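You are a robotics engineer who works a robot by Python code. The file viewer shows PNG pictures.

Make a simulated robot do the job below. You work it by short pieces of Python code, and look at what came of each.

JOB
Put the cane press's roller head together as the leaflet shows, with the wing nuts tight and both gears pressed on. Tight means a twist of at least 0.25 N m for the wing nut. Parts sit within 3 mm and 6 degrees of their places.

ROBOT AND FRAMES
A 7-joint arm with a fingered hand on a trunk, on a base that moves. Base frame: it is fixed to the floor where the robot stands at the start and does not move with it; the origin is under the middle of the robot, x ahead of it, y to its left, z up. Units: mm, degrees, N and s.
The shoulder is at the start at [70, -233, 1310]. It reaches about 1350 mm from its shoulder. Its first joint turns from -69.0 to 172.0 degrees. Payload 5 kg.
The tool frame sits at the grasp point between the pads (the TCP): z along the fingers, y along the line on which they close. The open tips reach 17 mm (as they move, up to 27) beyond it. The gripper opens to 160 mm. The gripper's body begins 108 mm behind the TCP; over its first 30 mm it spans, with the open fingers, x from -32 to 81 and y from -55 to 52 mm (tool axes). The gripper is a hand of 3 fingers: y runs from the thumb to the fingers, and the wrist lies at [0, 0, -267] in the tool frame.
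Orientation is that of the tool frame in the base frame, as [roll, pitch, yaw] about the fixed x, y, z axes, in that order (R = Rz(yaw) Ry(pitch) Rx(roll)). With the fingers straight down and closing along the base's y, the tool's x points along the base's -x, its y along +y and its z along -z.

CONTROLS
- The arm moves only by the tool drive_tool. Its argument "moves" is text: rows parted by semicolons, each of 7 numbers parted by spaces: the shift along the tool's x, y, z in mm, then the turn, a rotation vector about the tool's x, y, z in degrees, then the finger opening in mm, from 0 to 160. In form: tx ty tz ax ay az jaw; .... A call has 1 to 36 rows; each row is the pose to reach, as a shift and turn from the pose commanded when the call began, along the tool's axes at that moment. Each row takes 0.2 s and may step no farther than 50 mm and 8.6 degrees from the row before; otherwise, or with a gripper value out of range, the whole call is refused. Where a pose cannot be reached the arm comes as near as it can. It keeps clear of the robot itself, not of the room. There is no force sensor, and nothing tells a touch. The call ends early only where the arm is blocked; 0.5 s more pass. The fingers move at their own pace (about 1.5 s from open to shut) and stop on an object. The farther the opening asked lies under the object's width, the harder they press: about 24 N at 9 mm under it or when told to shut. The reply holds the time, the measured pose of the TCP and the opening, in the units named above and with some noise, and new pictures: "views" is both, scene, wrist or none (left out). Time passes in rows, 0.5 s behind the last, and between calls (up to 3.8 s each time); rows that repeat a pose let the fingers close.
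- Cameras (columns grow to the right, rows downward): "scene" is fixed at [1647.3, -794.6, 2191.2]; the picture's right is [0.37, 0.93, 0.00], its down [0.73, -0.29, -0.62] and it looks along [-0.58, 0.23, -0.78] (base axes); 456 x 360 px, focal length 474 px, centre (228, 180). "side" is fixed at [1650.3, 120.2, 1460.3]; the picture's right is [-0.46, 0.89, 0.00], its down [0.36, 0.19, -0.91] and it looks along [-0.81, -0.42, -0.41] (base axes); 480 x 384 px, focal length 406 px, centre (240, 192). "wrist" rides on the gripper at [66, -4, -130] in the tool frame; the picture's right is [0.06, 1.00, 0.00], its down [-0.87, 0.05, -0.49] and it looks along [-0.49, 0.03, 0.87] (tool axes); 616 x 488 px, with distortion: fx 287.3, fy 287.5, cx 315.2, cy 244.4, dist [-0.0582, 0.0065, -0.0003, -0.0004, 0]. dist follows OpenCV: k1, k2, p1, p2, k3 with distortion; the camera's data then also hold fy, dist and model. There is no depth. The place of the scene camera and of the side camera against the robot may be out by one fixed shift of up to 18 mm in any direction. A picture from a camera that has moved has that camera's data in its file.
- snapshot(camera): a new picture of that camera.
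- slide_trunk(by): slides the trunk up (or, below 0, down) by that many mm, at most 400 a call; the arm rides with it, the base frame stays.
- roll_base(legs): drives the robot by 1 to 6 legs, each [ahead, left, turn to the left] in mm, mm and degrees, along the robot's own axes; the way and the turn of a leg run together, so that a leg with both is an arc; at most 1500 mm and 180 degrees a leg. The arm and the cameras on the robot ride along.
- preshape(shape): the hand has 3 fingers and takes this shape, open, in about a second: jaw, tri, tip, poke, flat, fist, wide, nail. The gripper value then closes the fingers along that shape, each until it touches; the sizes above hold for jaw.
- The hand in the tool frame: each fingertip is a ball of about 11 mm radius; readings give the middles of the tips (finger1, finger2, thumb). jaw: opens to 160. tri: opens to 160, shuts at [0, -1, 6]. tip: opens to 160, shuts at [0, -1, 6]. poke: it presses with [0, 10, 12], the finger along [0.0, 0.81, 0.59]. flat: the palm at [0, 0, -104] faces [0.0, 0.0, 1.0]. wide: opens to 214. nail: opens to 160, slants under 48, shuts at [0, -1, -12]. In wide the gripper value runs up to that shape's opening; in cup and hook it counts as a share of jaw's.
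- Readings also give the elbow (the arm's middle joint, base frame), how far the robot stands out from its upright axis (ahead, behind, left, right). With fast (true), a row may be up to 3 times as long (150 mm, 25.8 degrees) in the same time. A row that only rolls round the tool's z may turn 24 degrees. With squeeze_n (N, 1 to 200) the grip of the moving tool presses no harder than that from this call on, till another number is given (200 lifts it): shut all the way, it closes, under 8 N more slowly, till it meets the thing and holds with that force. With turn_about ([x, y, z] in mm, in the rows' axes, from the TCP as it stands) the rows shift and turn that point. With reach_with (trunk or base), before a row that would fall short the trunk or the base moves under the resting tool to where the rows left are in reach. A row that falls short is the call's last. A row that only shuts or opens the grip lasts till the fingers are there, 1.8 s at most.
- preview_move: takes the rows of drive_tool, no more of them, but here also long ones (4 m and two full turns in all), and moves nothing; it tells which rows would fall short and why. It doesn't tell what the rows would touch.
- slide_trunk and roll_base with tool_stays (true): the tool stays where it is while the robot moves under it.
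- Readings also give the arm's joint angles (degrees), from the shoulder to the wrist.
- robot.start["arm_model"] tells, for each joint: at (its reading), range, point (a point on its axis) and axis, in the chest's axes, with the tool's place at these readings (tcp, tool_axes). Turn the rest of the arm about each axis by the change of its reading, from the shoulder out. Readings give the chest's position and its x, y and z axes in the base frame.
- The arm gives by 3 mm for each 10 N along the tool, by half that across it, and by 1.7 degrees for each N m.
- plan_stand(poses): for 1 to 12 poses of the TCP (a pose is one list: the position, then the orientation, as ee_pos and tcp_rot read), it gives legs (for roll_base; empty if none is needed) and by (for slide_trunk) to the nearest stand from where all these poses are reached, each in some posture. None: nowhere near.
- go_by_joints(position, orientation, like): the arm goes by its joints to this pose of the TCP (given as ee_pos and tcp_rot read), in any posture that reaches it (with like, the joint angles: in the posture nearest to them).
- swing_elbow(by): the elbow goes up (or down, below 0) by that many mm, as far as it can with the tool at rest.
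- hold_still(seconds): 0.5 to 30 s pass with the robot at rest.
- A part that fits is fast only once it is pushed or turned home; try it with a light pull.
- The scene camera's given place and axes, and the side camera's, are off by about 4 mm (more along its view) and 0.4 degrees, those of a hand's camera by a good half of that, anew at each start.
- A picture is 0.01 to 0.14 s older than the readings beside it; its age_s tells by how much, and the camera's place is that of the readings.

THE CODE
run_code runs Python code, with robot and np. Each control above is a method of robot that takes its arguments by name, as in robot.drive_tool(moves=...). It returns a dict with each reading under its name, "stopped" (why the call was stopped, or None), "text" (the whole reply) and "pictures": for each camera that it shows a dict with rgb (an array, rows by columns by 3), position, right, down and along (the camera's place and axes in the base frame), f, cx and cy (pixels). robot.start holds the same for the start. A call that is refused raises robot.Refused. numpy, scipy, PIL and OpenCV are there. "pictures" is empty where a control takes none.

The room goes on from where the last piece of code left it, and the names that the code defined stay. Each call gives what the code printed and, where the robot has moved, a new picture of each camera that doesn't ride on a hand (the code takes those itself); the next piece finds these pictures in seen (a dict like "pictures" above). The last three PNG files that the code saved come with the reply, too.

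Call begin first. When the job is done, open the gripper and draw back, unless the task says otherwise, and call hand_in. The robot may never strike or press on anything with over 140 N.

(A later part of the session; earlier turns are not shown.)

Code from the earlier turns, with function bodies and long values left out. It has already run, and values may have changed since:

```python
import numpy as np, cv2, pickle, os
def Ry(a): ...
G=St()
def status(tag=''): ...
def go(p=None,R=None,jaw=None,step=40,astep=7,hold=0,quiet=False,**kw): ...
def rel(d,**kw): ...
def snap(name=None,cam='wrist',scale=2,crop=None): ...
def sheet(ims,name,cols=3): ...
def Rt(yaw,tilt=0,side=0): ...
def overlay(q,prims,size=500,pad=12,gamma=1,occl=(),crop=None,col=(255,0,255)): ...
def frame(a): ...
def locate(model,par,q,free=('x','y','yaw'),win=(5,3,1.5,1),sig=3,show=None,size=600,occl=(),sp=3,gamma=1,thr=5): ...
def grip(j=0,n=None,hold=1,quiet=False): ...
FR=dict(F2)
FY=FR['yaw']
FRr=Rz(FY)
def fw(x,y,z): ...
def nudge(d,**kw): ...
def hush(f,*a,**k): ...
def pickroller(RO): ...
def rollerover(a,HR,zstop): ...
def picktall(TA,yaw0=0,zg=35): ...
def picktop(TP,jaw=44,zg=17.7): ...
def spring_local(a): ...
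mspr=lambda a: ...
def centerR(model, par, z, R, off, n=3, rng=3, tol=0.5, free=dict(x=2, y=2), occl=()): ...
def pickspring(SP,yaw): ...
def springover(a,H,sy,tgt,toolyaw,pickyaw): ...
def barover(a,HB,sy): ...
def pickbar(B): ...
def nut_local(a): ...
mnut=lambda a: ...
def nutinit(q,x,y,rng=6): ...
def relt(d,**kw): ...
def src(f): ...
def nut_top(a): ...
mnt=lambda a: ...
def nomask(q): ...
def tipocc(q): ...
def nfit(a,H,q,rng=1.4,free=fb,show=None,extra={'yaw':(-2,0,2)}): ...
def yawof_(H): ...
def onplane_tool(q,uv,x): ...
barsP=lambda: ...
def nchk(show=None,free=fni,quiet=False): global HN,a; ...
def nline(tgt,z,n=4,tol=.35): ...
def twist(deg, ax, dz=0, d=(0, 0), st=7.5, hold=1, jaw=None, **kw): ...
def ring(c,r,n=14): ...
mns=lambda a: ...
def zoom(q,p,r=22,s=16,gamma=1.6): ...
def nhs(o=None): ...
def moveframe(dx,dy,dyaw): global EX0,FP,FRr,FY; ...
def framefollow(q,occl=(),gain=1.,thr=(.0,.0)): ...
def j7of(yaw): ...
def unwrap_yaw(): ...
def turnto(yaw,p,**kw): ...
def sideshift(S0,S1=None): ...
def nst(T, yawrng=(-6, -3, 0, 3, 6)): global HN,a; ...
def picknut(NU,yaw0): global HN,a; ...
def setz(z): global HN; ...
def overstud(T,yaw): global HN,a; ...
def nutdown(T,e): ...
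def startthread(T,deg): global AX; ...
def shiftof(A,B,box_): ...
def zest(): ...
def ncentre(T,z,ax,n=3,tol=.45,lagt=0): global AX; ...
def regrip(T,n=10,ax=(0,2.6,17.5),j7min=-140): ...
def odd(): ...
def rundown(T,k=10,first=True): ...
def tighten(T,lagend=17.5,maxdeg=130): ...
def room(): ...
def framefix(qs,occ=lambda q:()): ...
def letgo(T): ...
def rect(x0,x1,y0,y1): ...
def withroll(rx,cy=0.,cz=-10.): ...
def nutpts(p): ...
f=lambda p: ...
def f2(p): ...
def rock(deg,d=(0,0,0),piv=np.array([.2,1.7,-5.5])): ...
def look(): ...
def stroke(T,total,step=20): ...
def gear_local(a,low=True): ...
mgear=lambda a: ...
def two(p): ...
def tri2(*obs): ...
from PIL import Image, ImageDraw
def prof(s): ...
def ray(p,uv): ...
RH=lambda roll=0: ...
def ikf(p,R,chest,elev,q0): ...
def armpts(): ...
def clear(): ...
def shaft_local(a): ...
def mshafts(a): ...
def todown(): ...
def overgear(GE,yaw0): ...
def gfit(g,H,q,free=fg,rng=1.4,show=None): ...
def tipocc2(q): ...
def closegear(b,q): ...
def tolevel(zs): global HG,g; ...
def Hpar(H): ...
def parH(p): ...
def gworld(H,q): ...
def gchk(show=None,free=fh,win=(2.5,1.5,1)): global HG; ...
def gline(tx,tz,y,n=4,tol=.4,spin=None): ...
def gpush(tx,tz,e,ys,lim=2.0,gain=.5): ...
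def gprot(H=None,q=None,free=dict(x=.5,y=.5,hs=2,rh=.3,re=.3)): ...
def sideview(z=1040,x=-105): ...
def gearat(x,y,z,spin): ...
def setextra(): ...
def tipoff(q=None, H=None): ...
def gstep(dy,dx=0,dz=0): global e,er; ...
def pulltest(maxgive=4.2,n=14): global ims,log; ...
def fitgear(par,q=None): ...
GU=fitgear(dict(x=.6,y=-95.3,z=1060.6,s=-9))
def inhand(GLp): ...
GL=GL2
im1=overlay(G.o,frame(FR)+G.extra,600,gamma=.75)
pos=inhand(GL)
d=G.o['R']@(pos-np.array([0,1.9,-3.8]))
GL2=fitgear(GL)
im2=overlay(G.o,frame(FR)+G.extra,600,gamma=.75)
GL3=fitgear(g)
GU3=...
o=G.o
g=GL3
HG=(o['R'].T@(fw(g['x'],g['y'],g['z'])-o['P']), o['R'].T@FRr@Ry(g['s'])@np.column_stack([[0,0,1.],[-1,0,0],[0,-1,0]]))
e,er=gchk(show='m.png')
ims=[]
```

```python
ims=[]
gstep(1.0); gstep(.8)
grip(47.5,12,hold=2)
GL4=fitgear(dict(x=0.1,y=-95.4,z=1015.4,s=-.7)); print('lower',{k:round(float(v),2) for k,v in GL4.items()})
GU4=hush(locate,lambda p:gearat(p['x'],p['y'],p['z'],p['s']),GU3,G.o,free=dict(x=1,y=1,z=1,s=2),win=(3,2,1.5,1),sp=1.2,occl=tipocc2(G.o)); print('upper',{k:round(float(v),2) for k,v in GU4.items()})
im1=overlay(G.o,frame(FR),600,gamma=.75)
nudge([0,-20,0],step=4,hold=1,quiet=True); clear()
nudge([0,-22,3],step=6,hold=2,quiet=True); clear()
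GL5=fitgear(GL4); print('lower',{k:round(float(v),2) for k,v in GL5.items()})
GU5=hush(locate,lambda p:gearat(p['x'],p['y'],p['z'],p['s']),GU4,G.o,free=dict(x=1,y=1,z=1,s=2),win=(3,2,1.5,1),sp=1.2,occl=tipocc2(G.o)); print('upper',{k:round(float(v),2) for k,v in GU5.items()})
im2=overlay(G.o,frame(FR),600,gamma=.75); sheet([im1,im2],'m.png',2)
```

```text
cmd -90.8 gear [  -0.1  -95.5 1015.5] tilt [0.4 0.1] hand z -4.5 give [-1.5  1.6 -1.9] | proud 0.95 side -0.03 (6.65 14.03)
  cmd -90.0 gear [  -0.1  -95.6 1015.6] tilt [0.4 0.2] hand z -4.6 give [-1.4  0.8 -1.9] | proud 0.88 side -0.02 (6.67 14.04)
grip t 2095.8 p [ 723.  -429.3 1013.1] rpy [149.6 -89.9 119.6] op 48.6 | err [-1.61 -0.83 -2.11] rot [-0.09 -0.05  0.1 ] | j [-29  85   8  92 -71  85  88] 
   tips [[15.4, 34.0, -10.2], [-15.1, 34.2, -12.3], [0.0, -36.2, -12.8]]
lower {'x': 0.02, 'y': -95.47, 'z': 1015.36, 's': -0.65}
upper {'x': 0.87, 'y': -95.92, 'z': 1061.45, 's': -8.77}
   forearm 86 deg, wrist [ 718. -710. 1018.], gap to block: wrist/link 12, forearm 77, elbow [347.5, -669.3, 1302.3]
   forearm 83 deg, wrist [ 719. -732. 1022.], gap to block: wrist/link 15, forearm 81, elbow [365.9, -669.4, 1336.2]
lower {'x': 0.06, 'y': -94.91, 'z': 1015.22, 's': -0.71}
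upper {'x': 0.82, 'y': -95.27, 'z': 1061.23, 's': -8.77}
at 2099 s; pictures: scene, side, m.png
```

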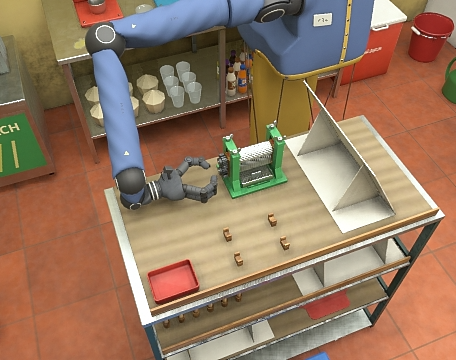

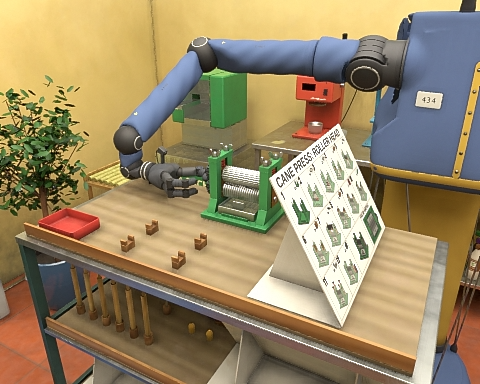

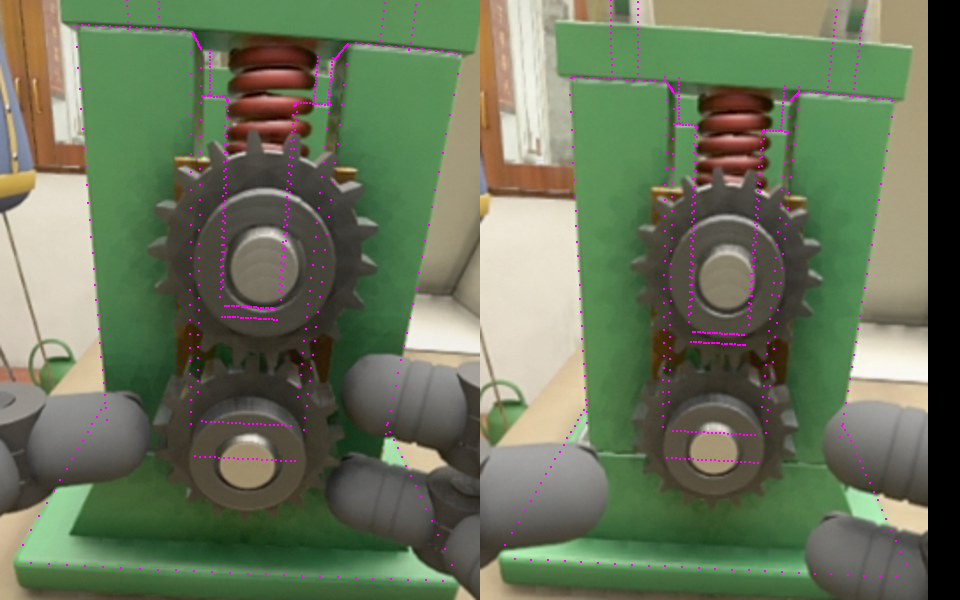

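```python
GL,GU=GL5,GU5
go(fw(0,-150,1060),step=10,quiet=True); clear()
todown(); status(); clear()
q=snap(); Image.fromarray(q['rgb']).resize((1232,976),Image.LANCZOS).save('m.png')
import os; print([f for f in os.listdir('.') if 'leaf' in f.lower() or 'lf' in f.lower()])
```

```text
forearm 72 deg, wrist [ 717. -748. 1067.], gap to block: wrist/link 49, forearm 124, elbow [390.6, -660.7, 1388.8]
 t 2108.0 p [ 714.4 -544.3 1188.1] rpy [179.8   0.   89.9] op 48.6 | err [-0.6  0.7 -1.9] rot [-0.  -0.2 -0.1] | j [ 12 126 -16 119 -70  29 115] 
   forearm 60 deg, wrist [ 710. -536. 1461.], gap to block: wrist/link 449, forearm 529, elbow [286.2, -568.6, 1648.8]
[]
at 2108 s; pictures: scene, side, m.png
```

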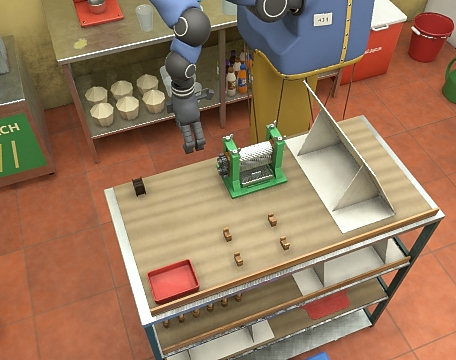

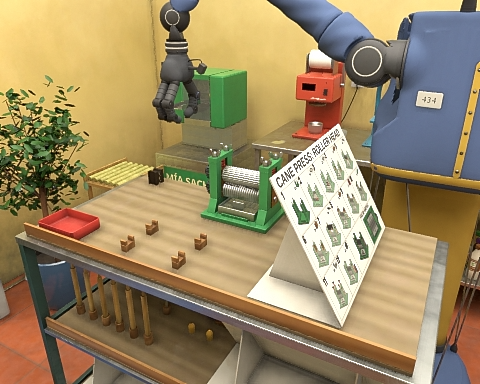

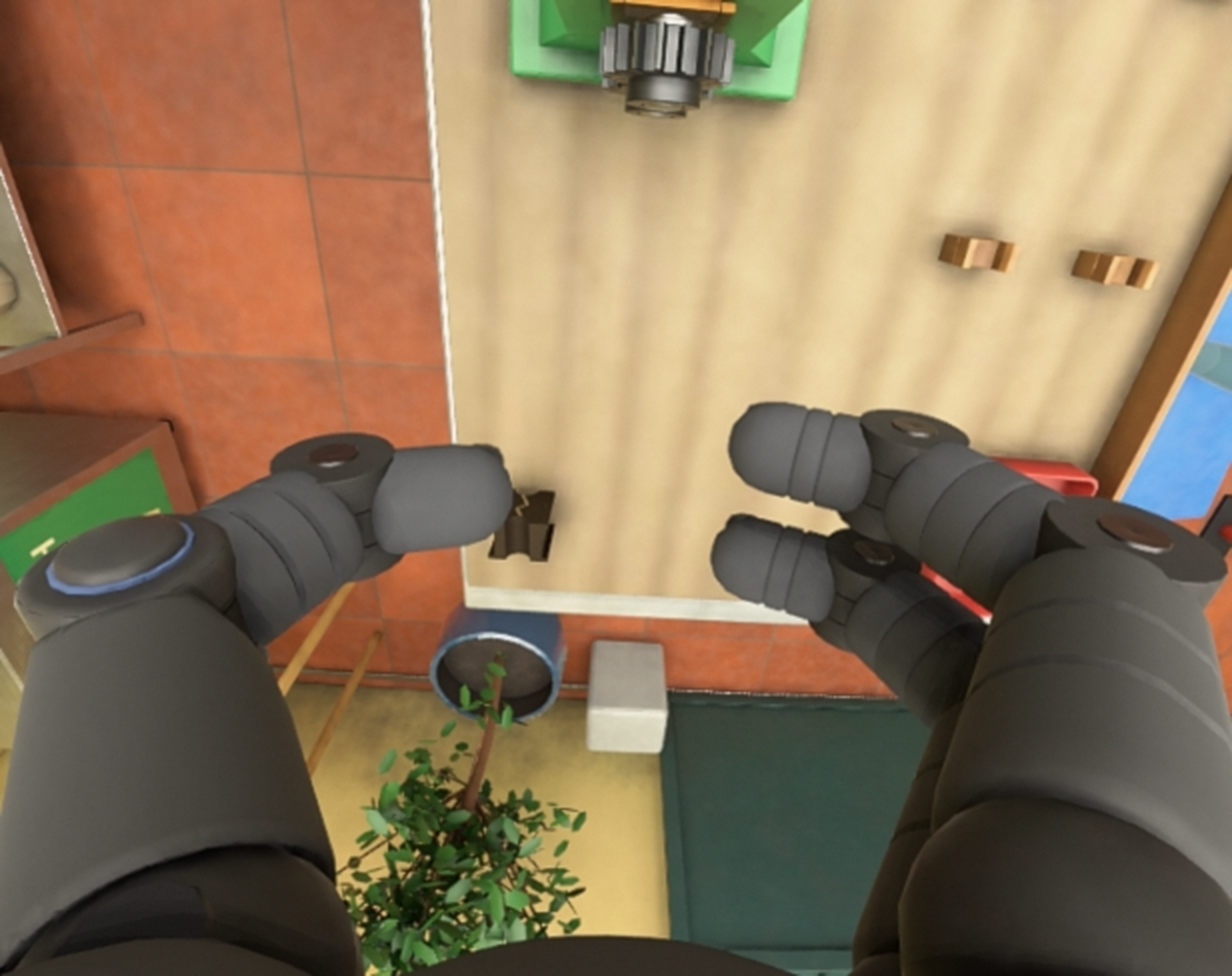

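```python
q=sideview(); status()
Image.fromarray(q['rgb']).resize((1232,976),Image.LANCZOS).save('m1.png')
go(fw(-105,-93,1190),step=20,quiet=True)
go(fw(-60,0,1190),Rt(FY),hold=2,quiet=True)
q2=snap(); Image.fromarray(q2['rgb']).resize((1232,976),Image.LANCZOS).save('m2.png')
print(os.getcwd(), sorted(os.listdir('.'))[:200])
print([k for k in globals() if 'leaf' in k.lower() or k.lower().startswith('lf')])
```

```text
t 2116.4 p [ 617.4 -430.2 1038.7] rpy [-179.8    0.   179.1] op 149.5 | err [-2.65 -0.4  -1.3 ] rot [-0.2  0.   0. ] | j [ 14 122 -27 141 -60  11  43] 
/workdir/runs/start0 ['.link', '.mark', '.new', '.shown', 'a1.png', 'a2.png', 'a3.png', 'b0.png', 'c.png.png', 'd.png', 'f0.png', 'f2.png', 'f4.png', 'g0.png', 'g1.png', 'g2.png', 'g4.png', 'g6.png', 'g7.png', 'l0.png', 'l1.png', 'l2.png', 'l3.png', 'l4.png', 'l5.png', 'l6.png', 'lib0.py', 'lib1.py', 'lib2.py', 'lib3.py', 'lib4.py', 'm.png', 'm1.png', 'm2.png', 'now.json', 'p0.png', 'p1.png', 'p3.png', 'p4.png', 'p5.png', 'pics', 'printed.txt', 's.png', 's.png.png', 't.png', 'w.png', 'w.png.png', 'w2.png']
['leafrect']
at 2120 s; pictures: scene, side, m1.png, m2.png
```

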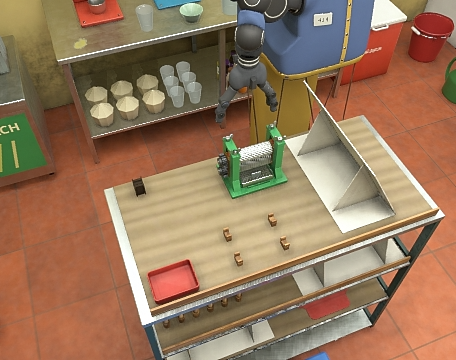

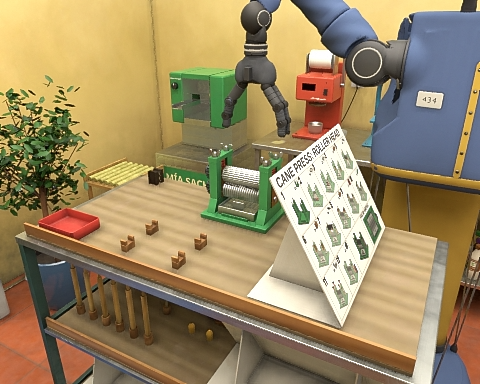

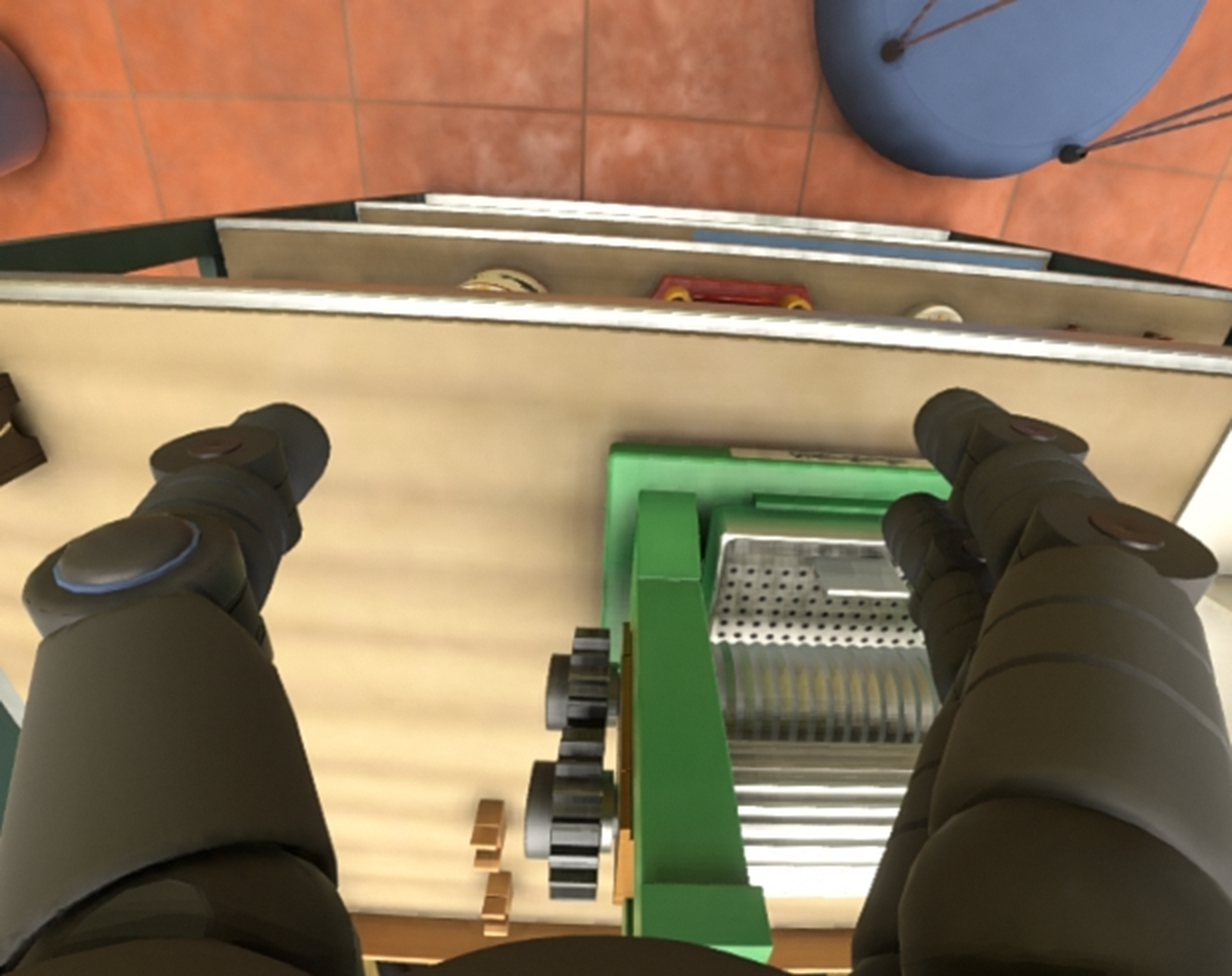

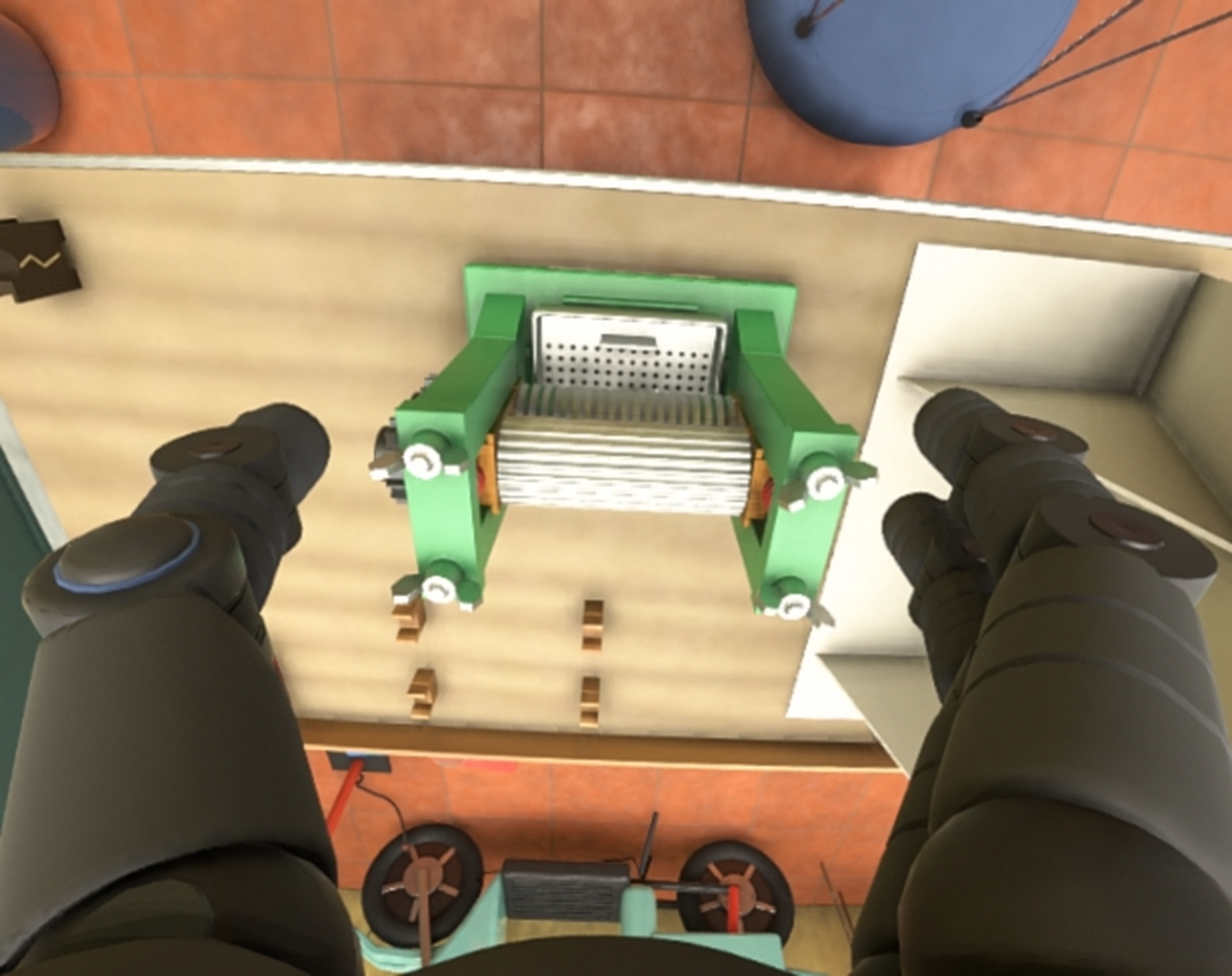

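View /workdir/runs/start0/l1.png

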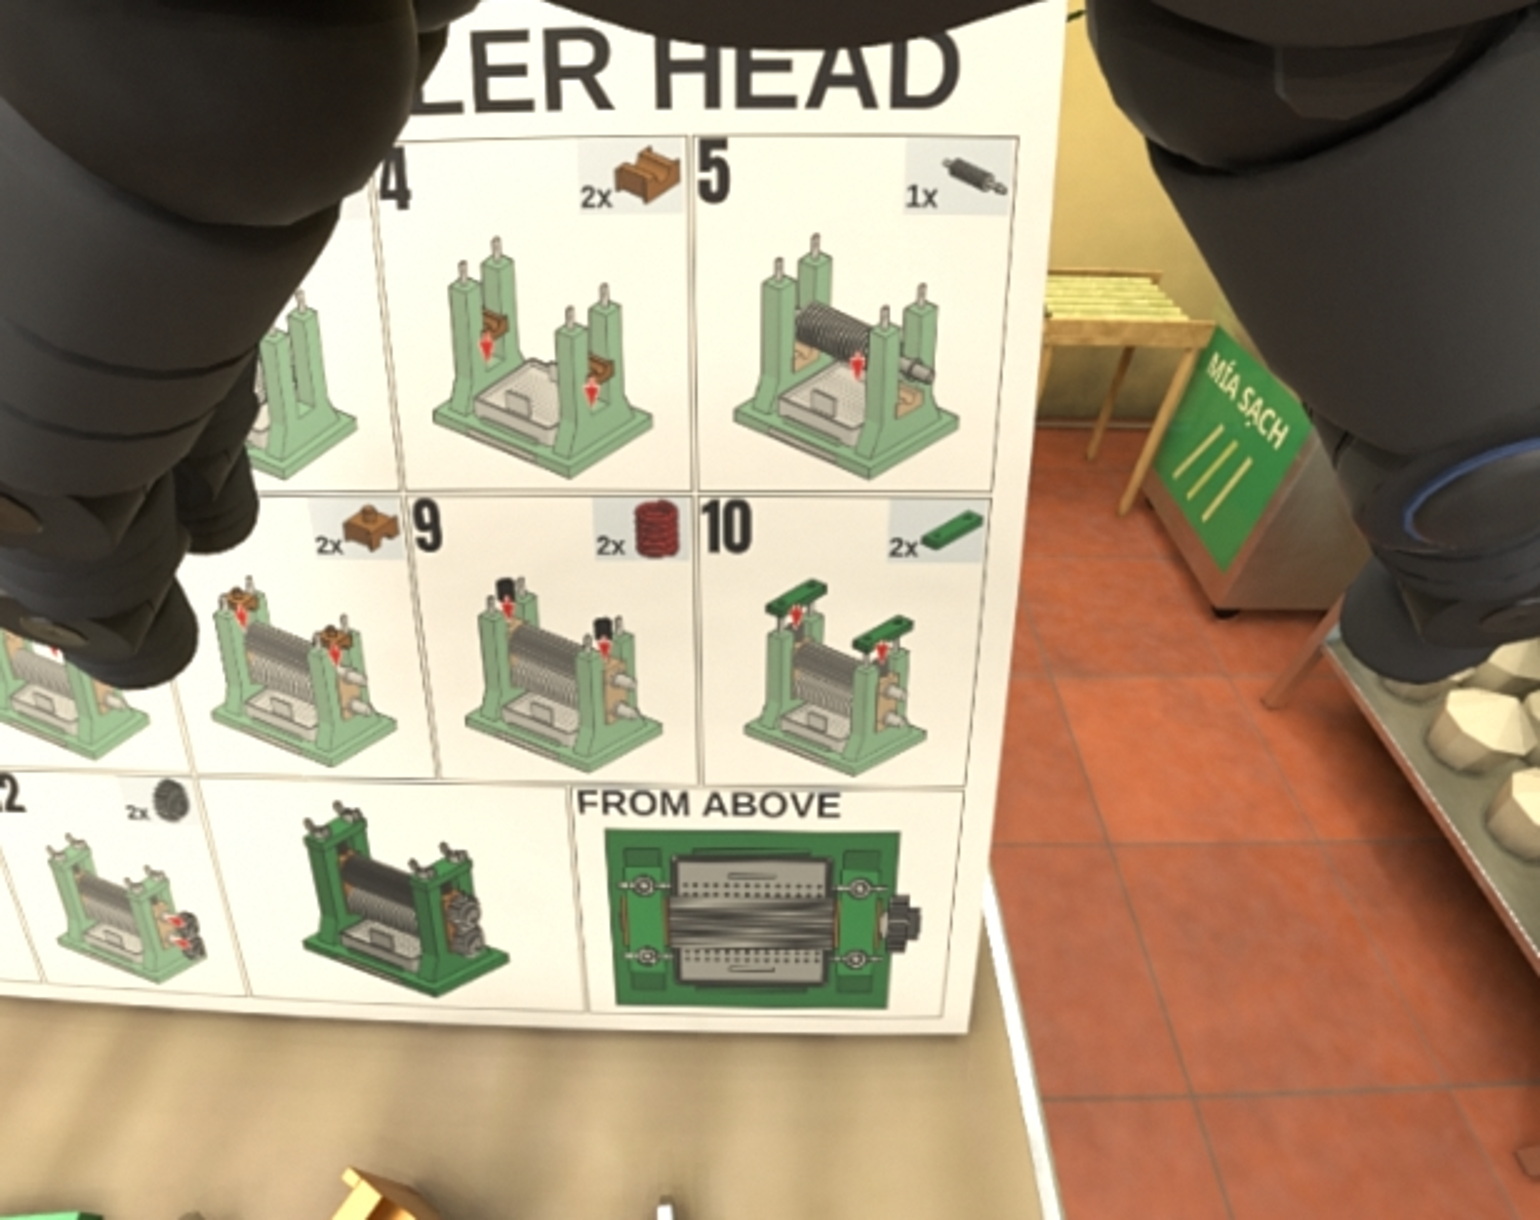

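View /workdir/runs/start0/l6.png

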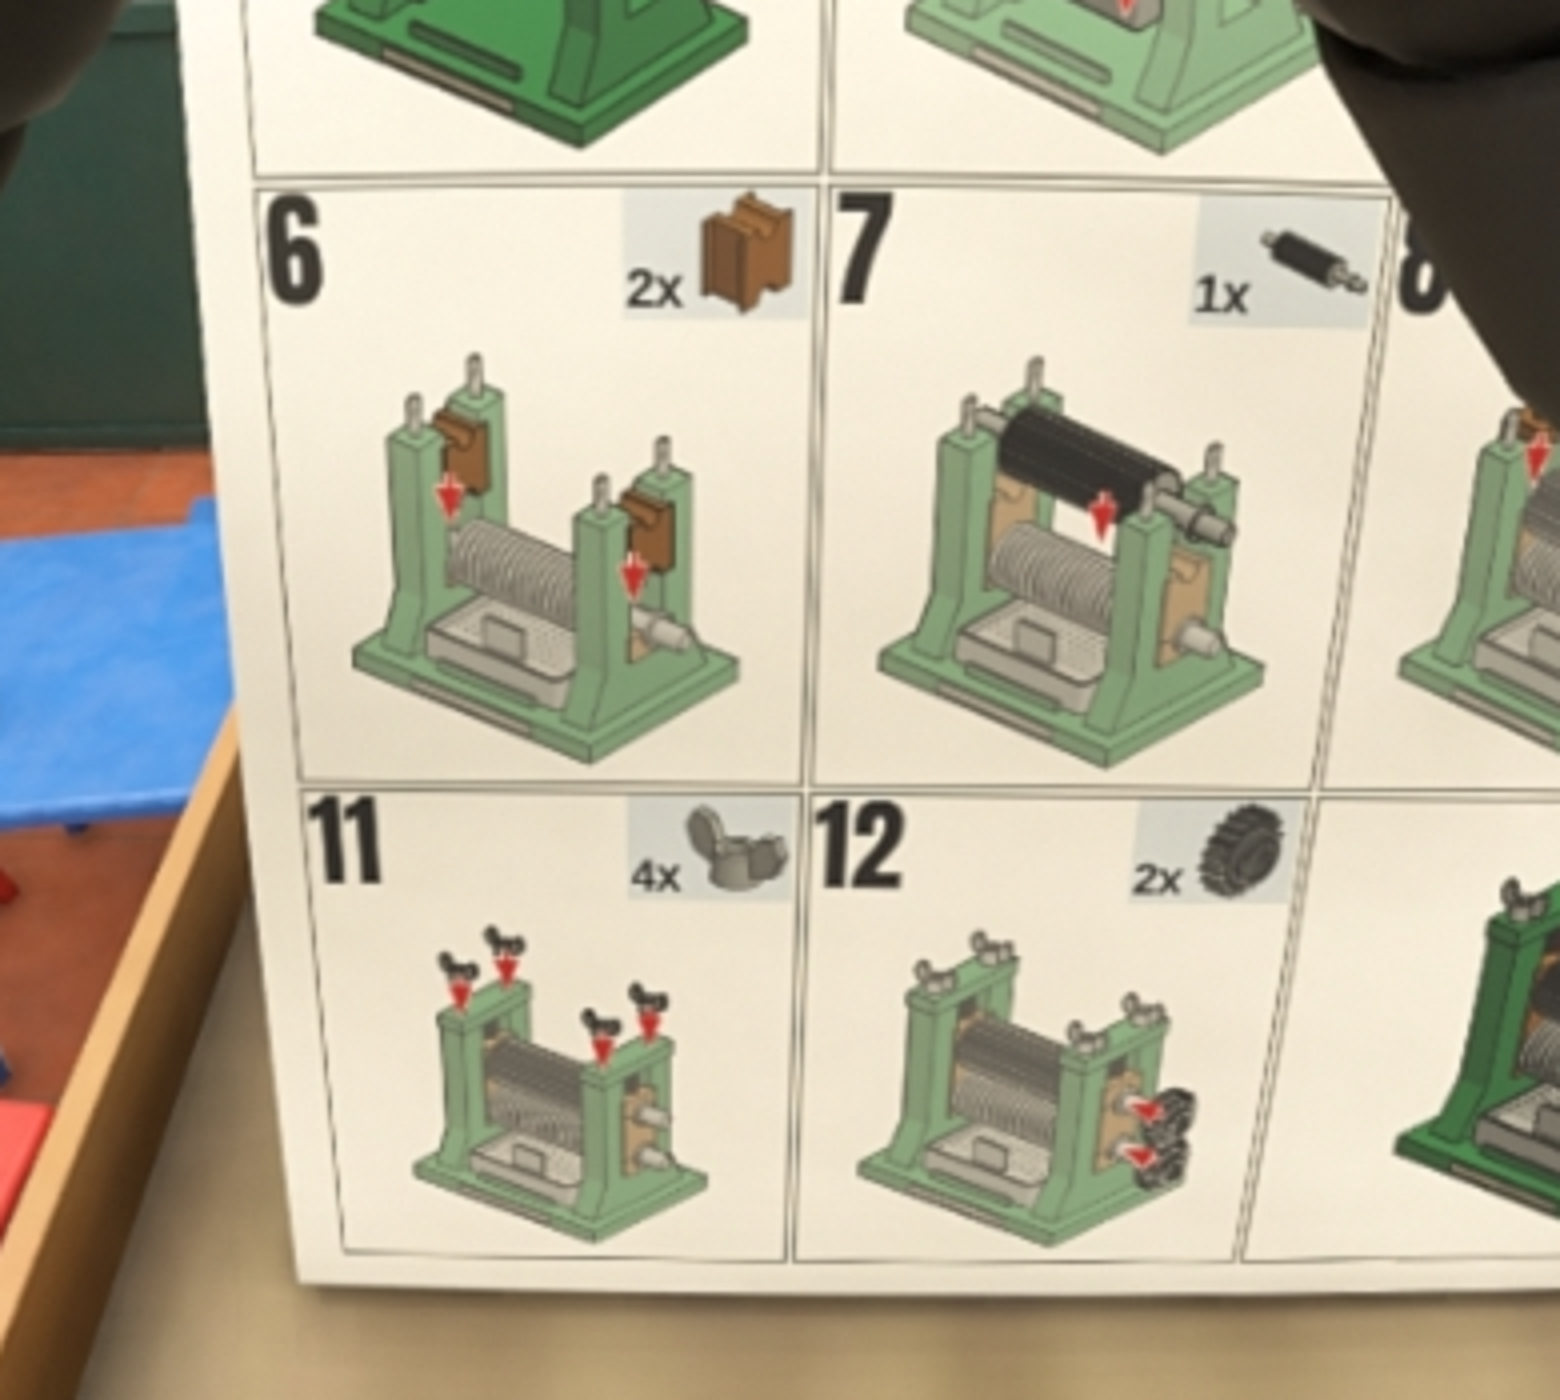

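View /workdir/runs/start0/l4.png

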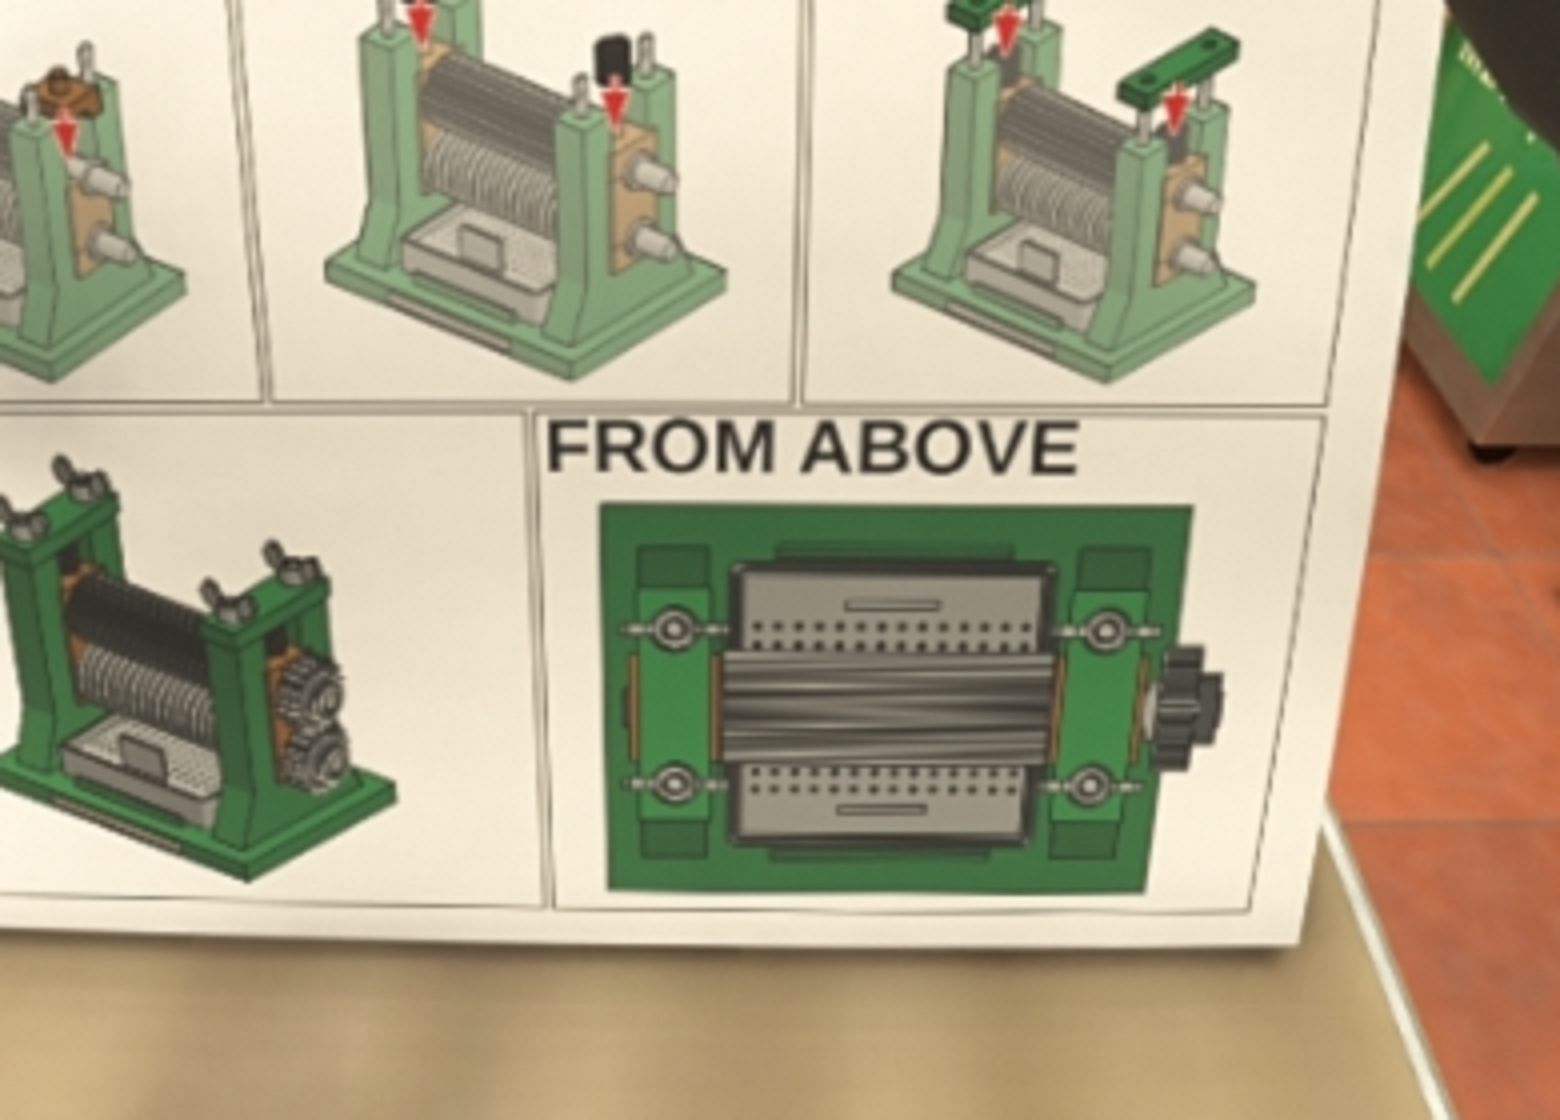

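```python
go(fw(-110,-80,1290),Rt(FY),step=25,hold=1,quiet=True)
r=robot.hold_still(seconds=3); print(r['text'][:400])
q=snap(); Image.fromarray(q['rgb']).resize((1232,976),Image.LANCZOS).save('m1.png')
s1=robot.snapshot(camera='side')['pictures']['side']['rgb']; s2=robot.snapshot(camera='scene')['pictures']['scene']['rgb']
a=Image.fromarray(s1).crop((180,130,300,245)).resize((720,690),Image.LANCZOS); b=Image.fromarray(s2).crop((200,115,305,215)).resize((724,690),Image.LANCZOS)
sheet([a,b],'m2.png',2)
s0=robot.start['pictures']['scene']['rgb']; Image.fromarray(np.hstack([s0,s2])).resize((1824,720),Image.LANCZOS).save('m.png')
```

```text
time_s: 2124.6
ee_pos: [612.7, -416.6, 1287.9]
tcp_rot: [-179.8, 0.0, 179.1]
opening: 149.5
shape: nail
fingertips: [[15.3, 85.7, 6.2], [-15.1, 85.0, 5.9], [0.6, -87.1, 5.2]]
joint angles: [24.9, 136.4, -10.3, 134.5, -70.8, 42.5, 38.0]
elbow: [178.4, -498.7, 1706.7]
trunk travel left (down, up): [-716.0, 224.0]
robot x, y, heading: [248.4, 124.6, -0.0]
stands out: [430.0, 280.0, 280.0, 733.0]
ches
at 2125 s; pictures: scene, side, m1.png, m2.png, m.png
```

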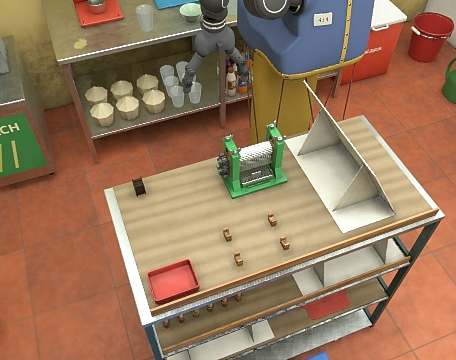

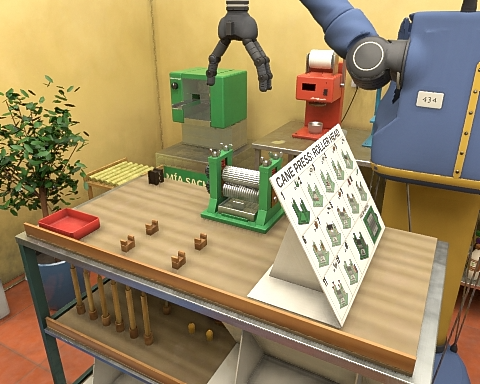

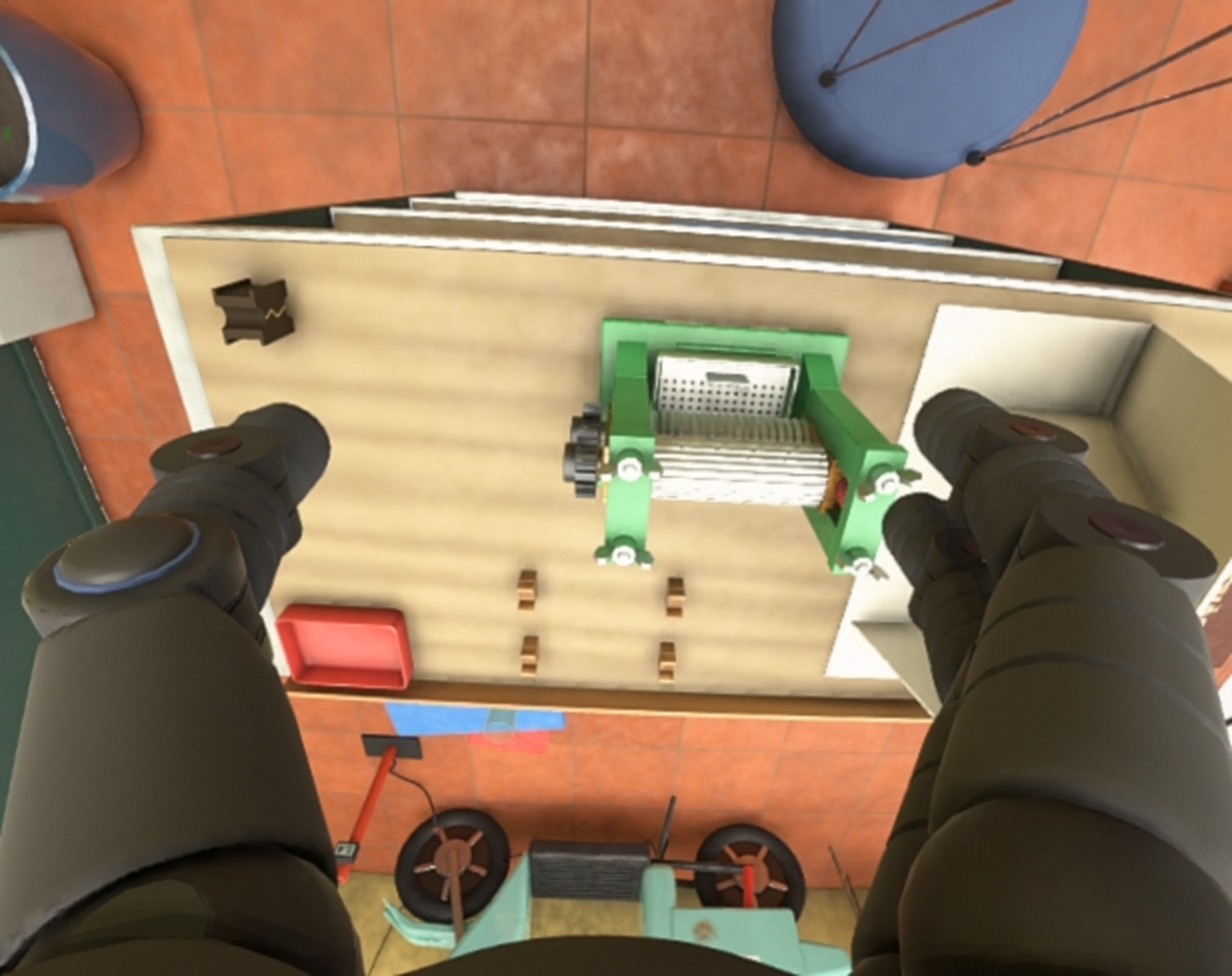

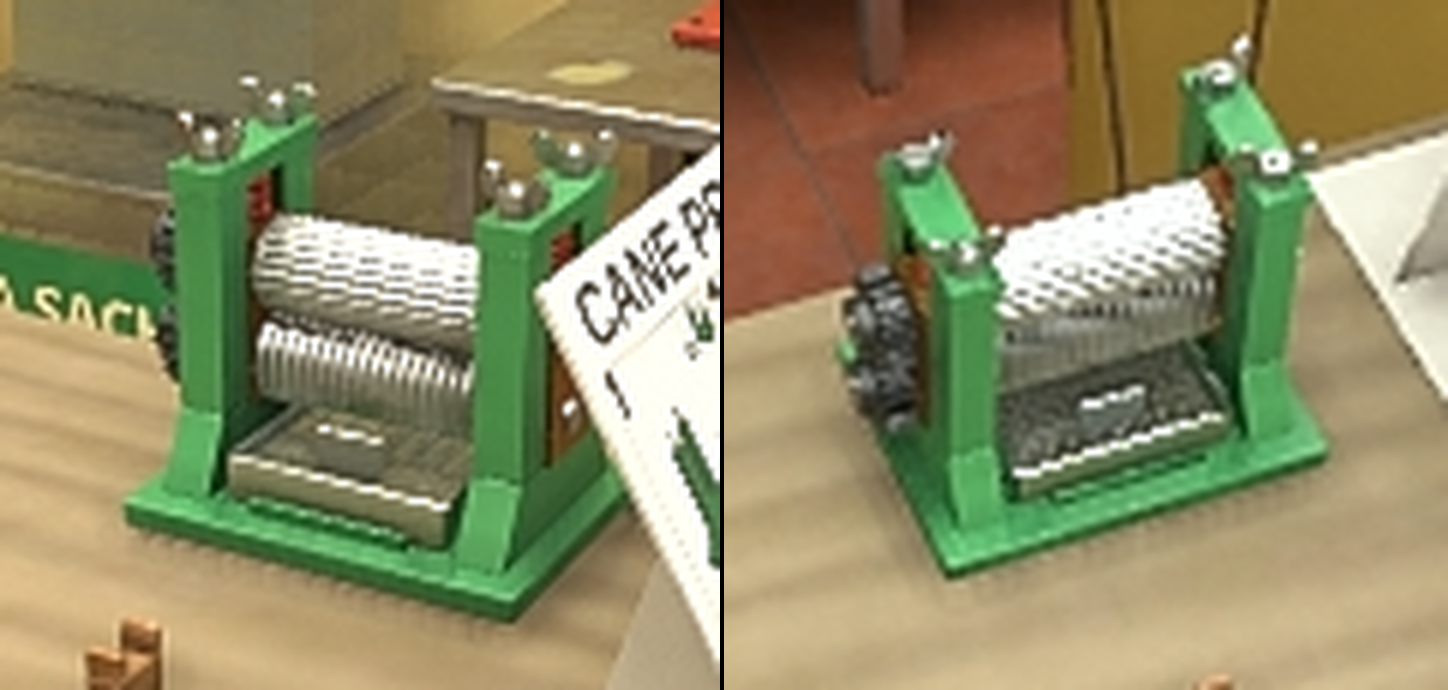

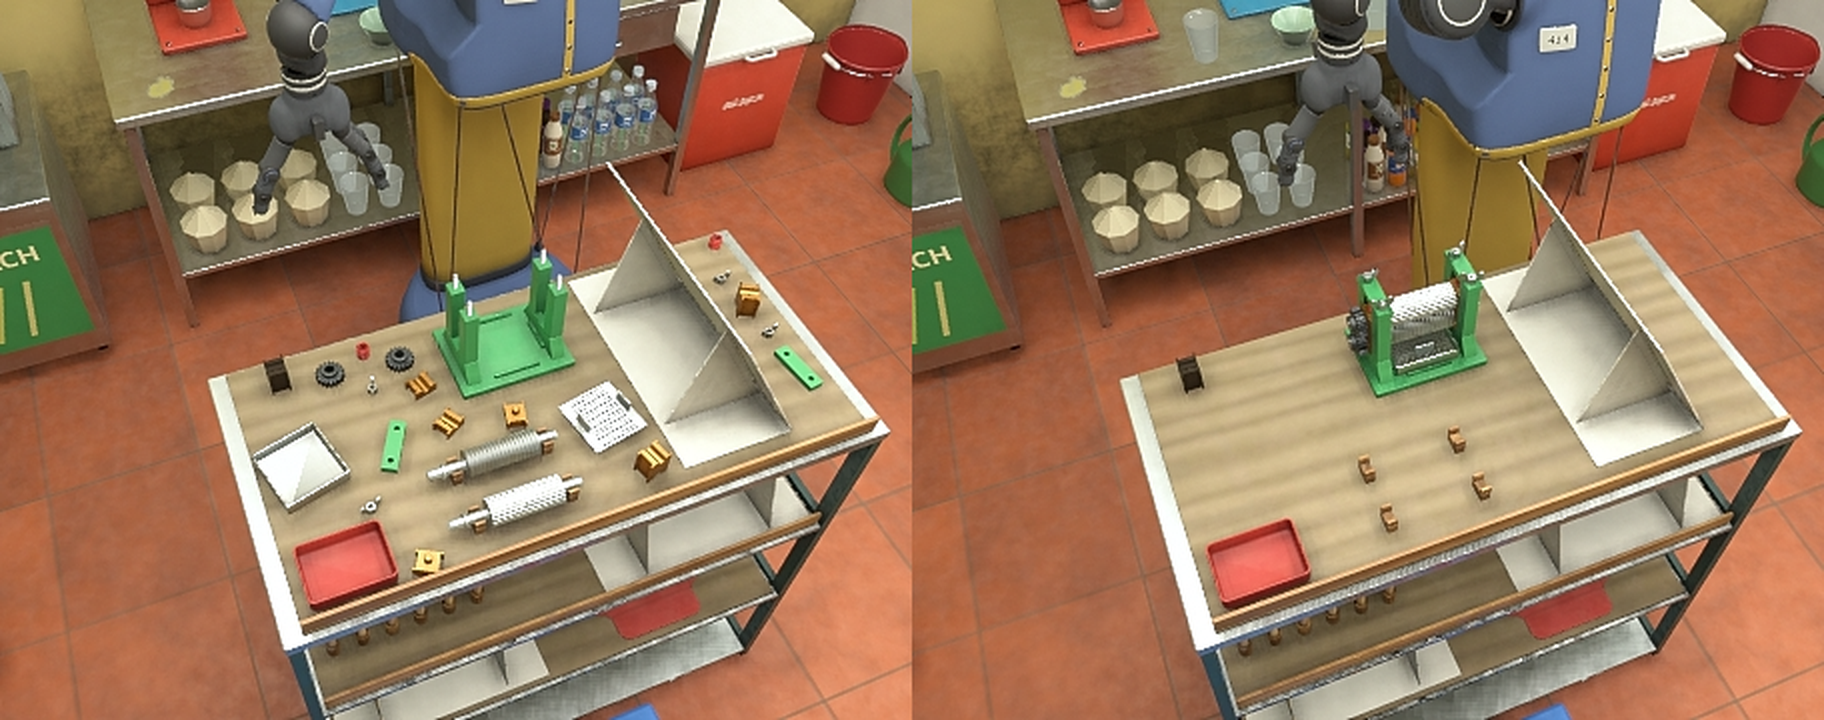

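Request:
hand_in()

```text
Handed in.
```

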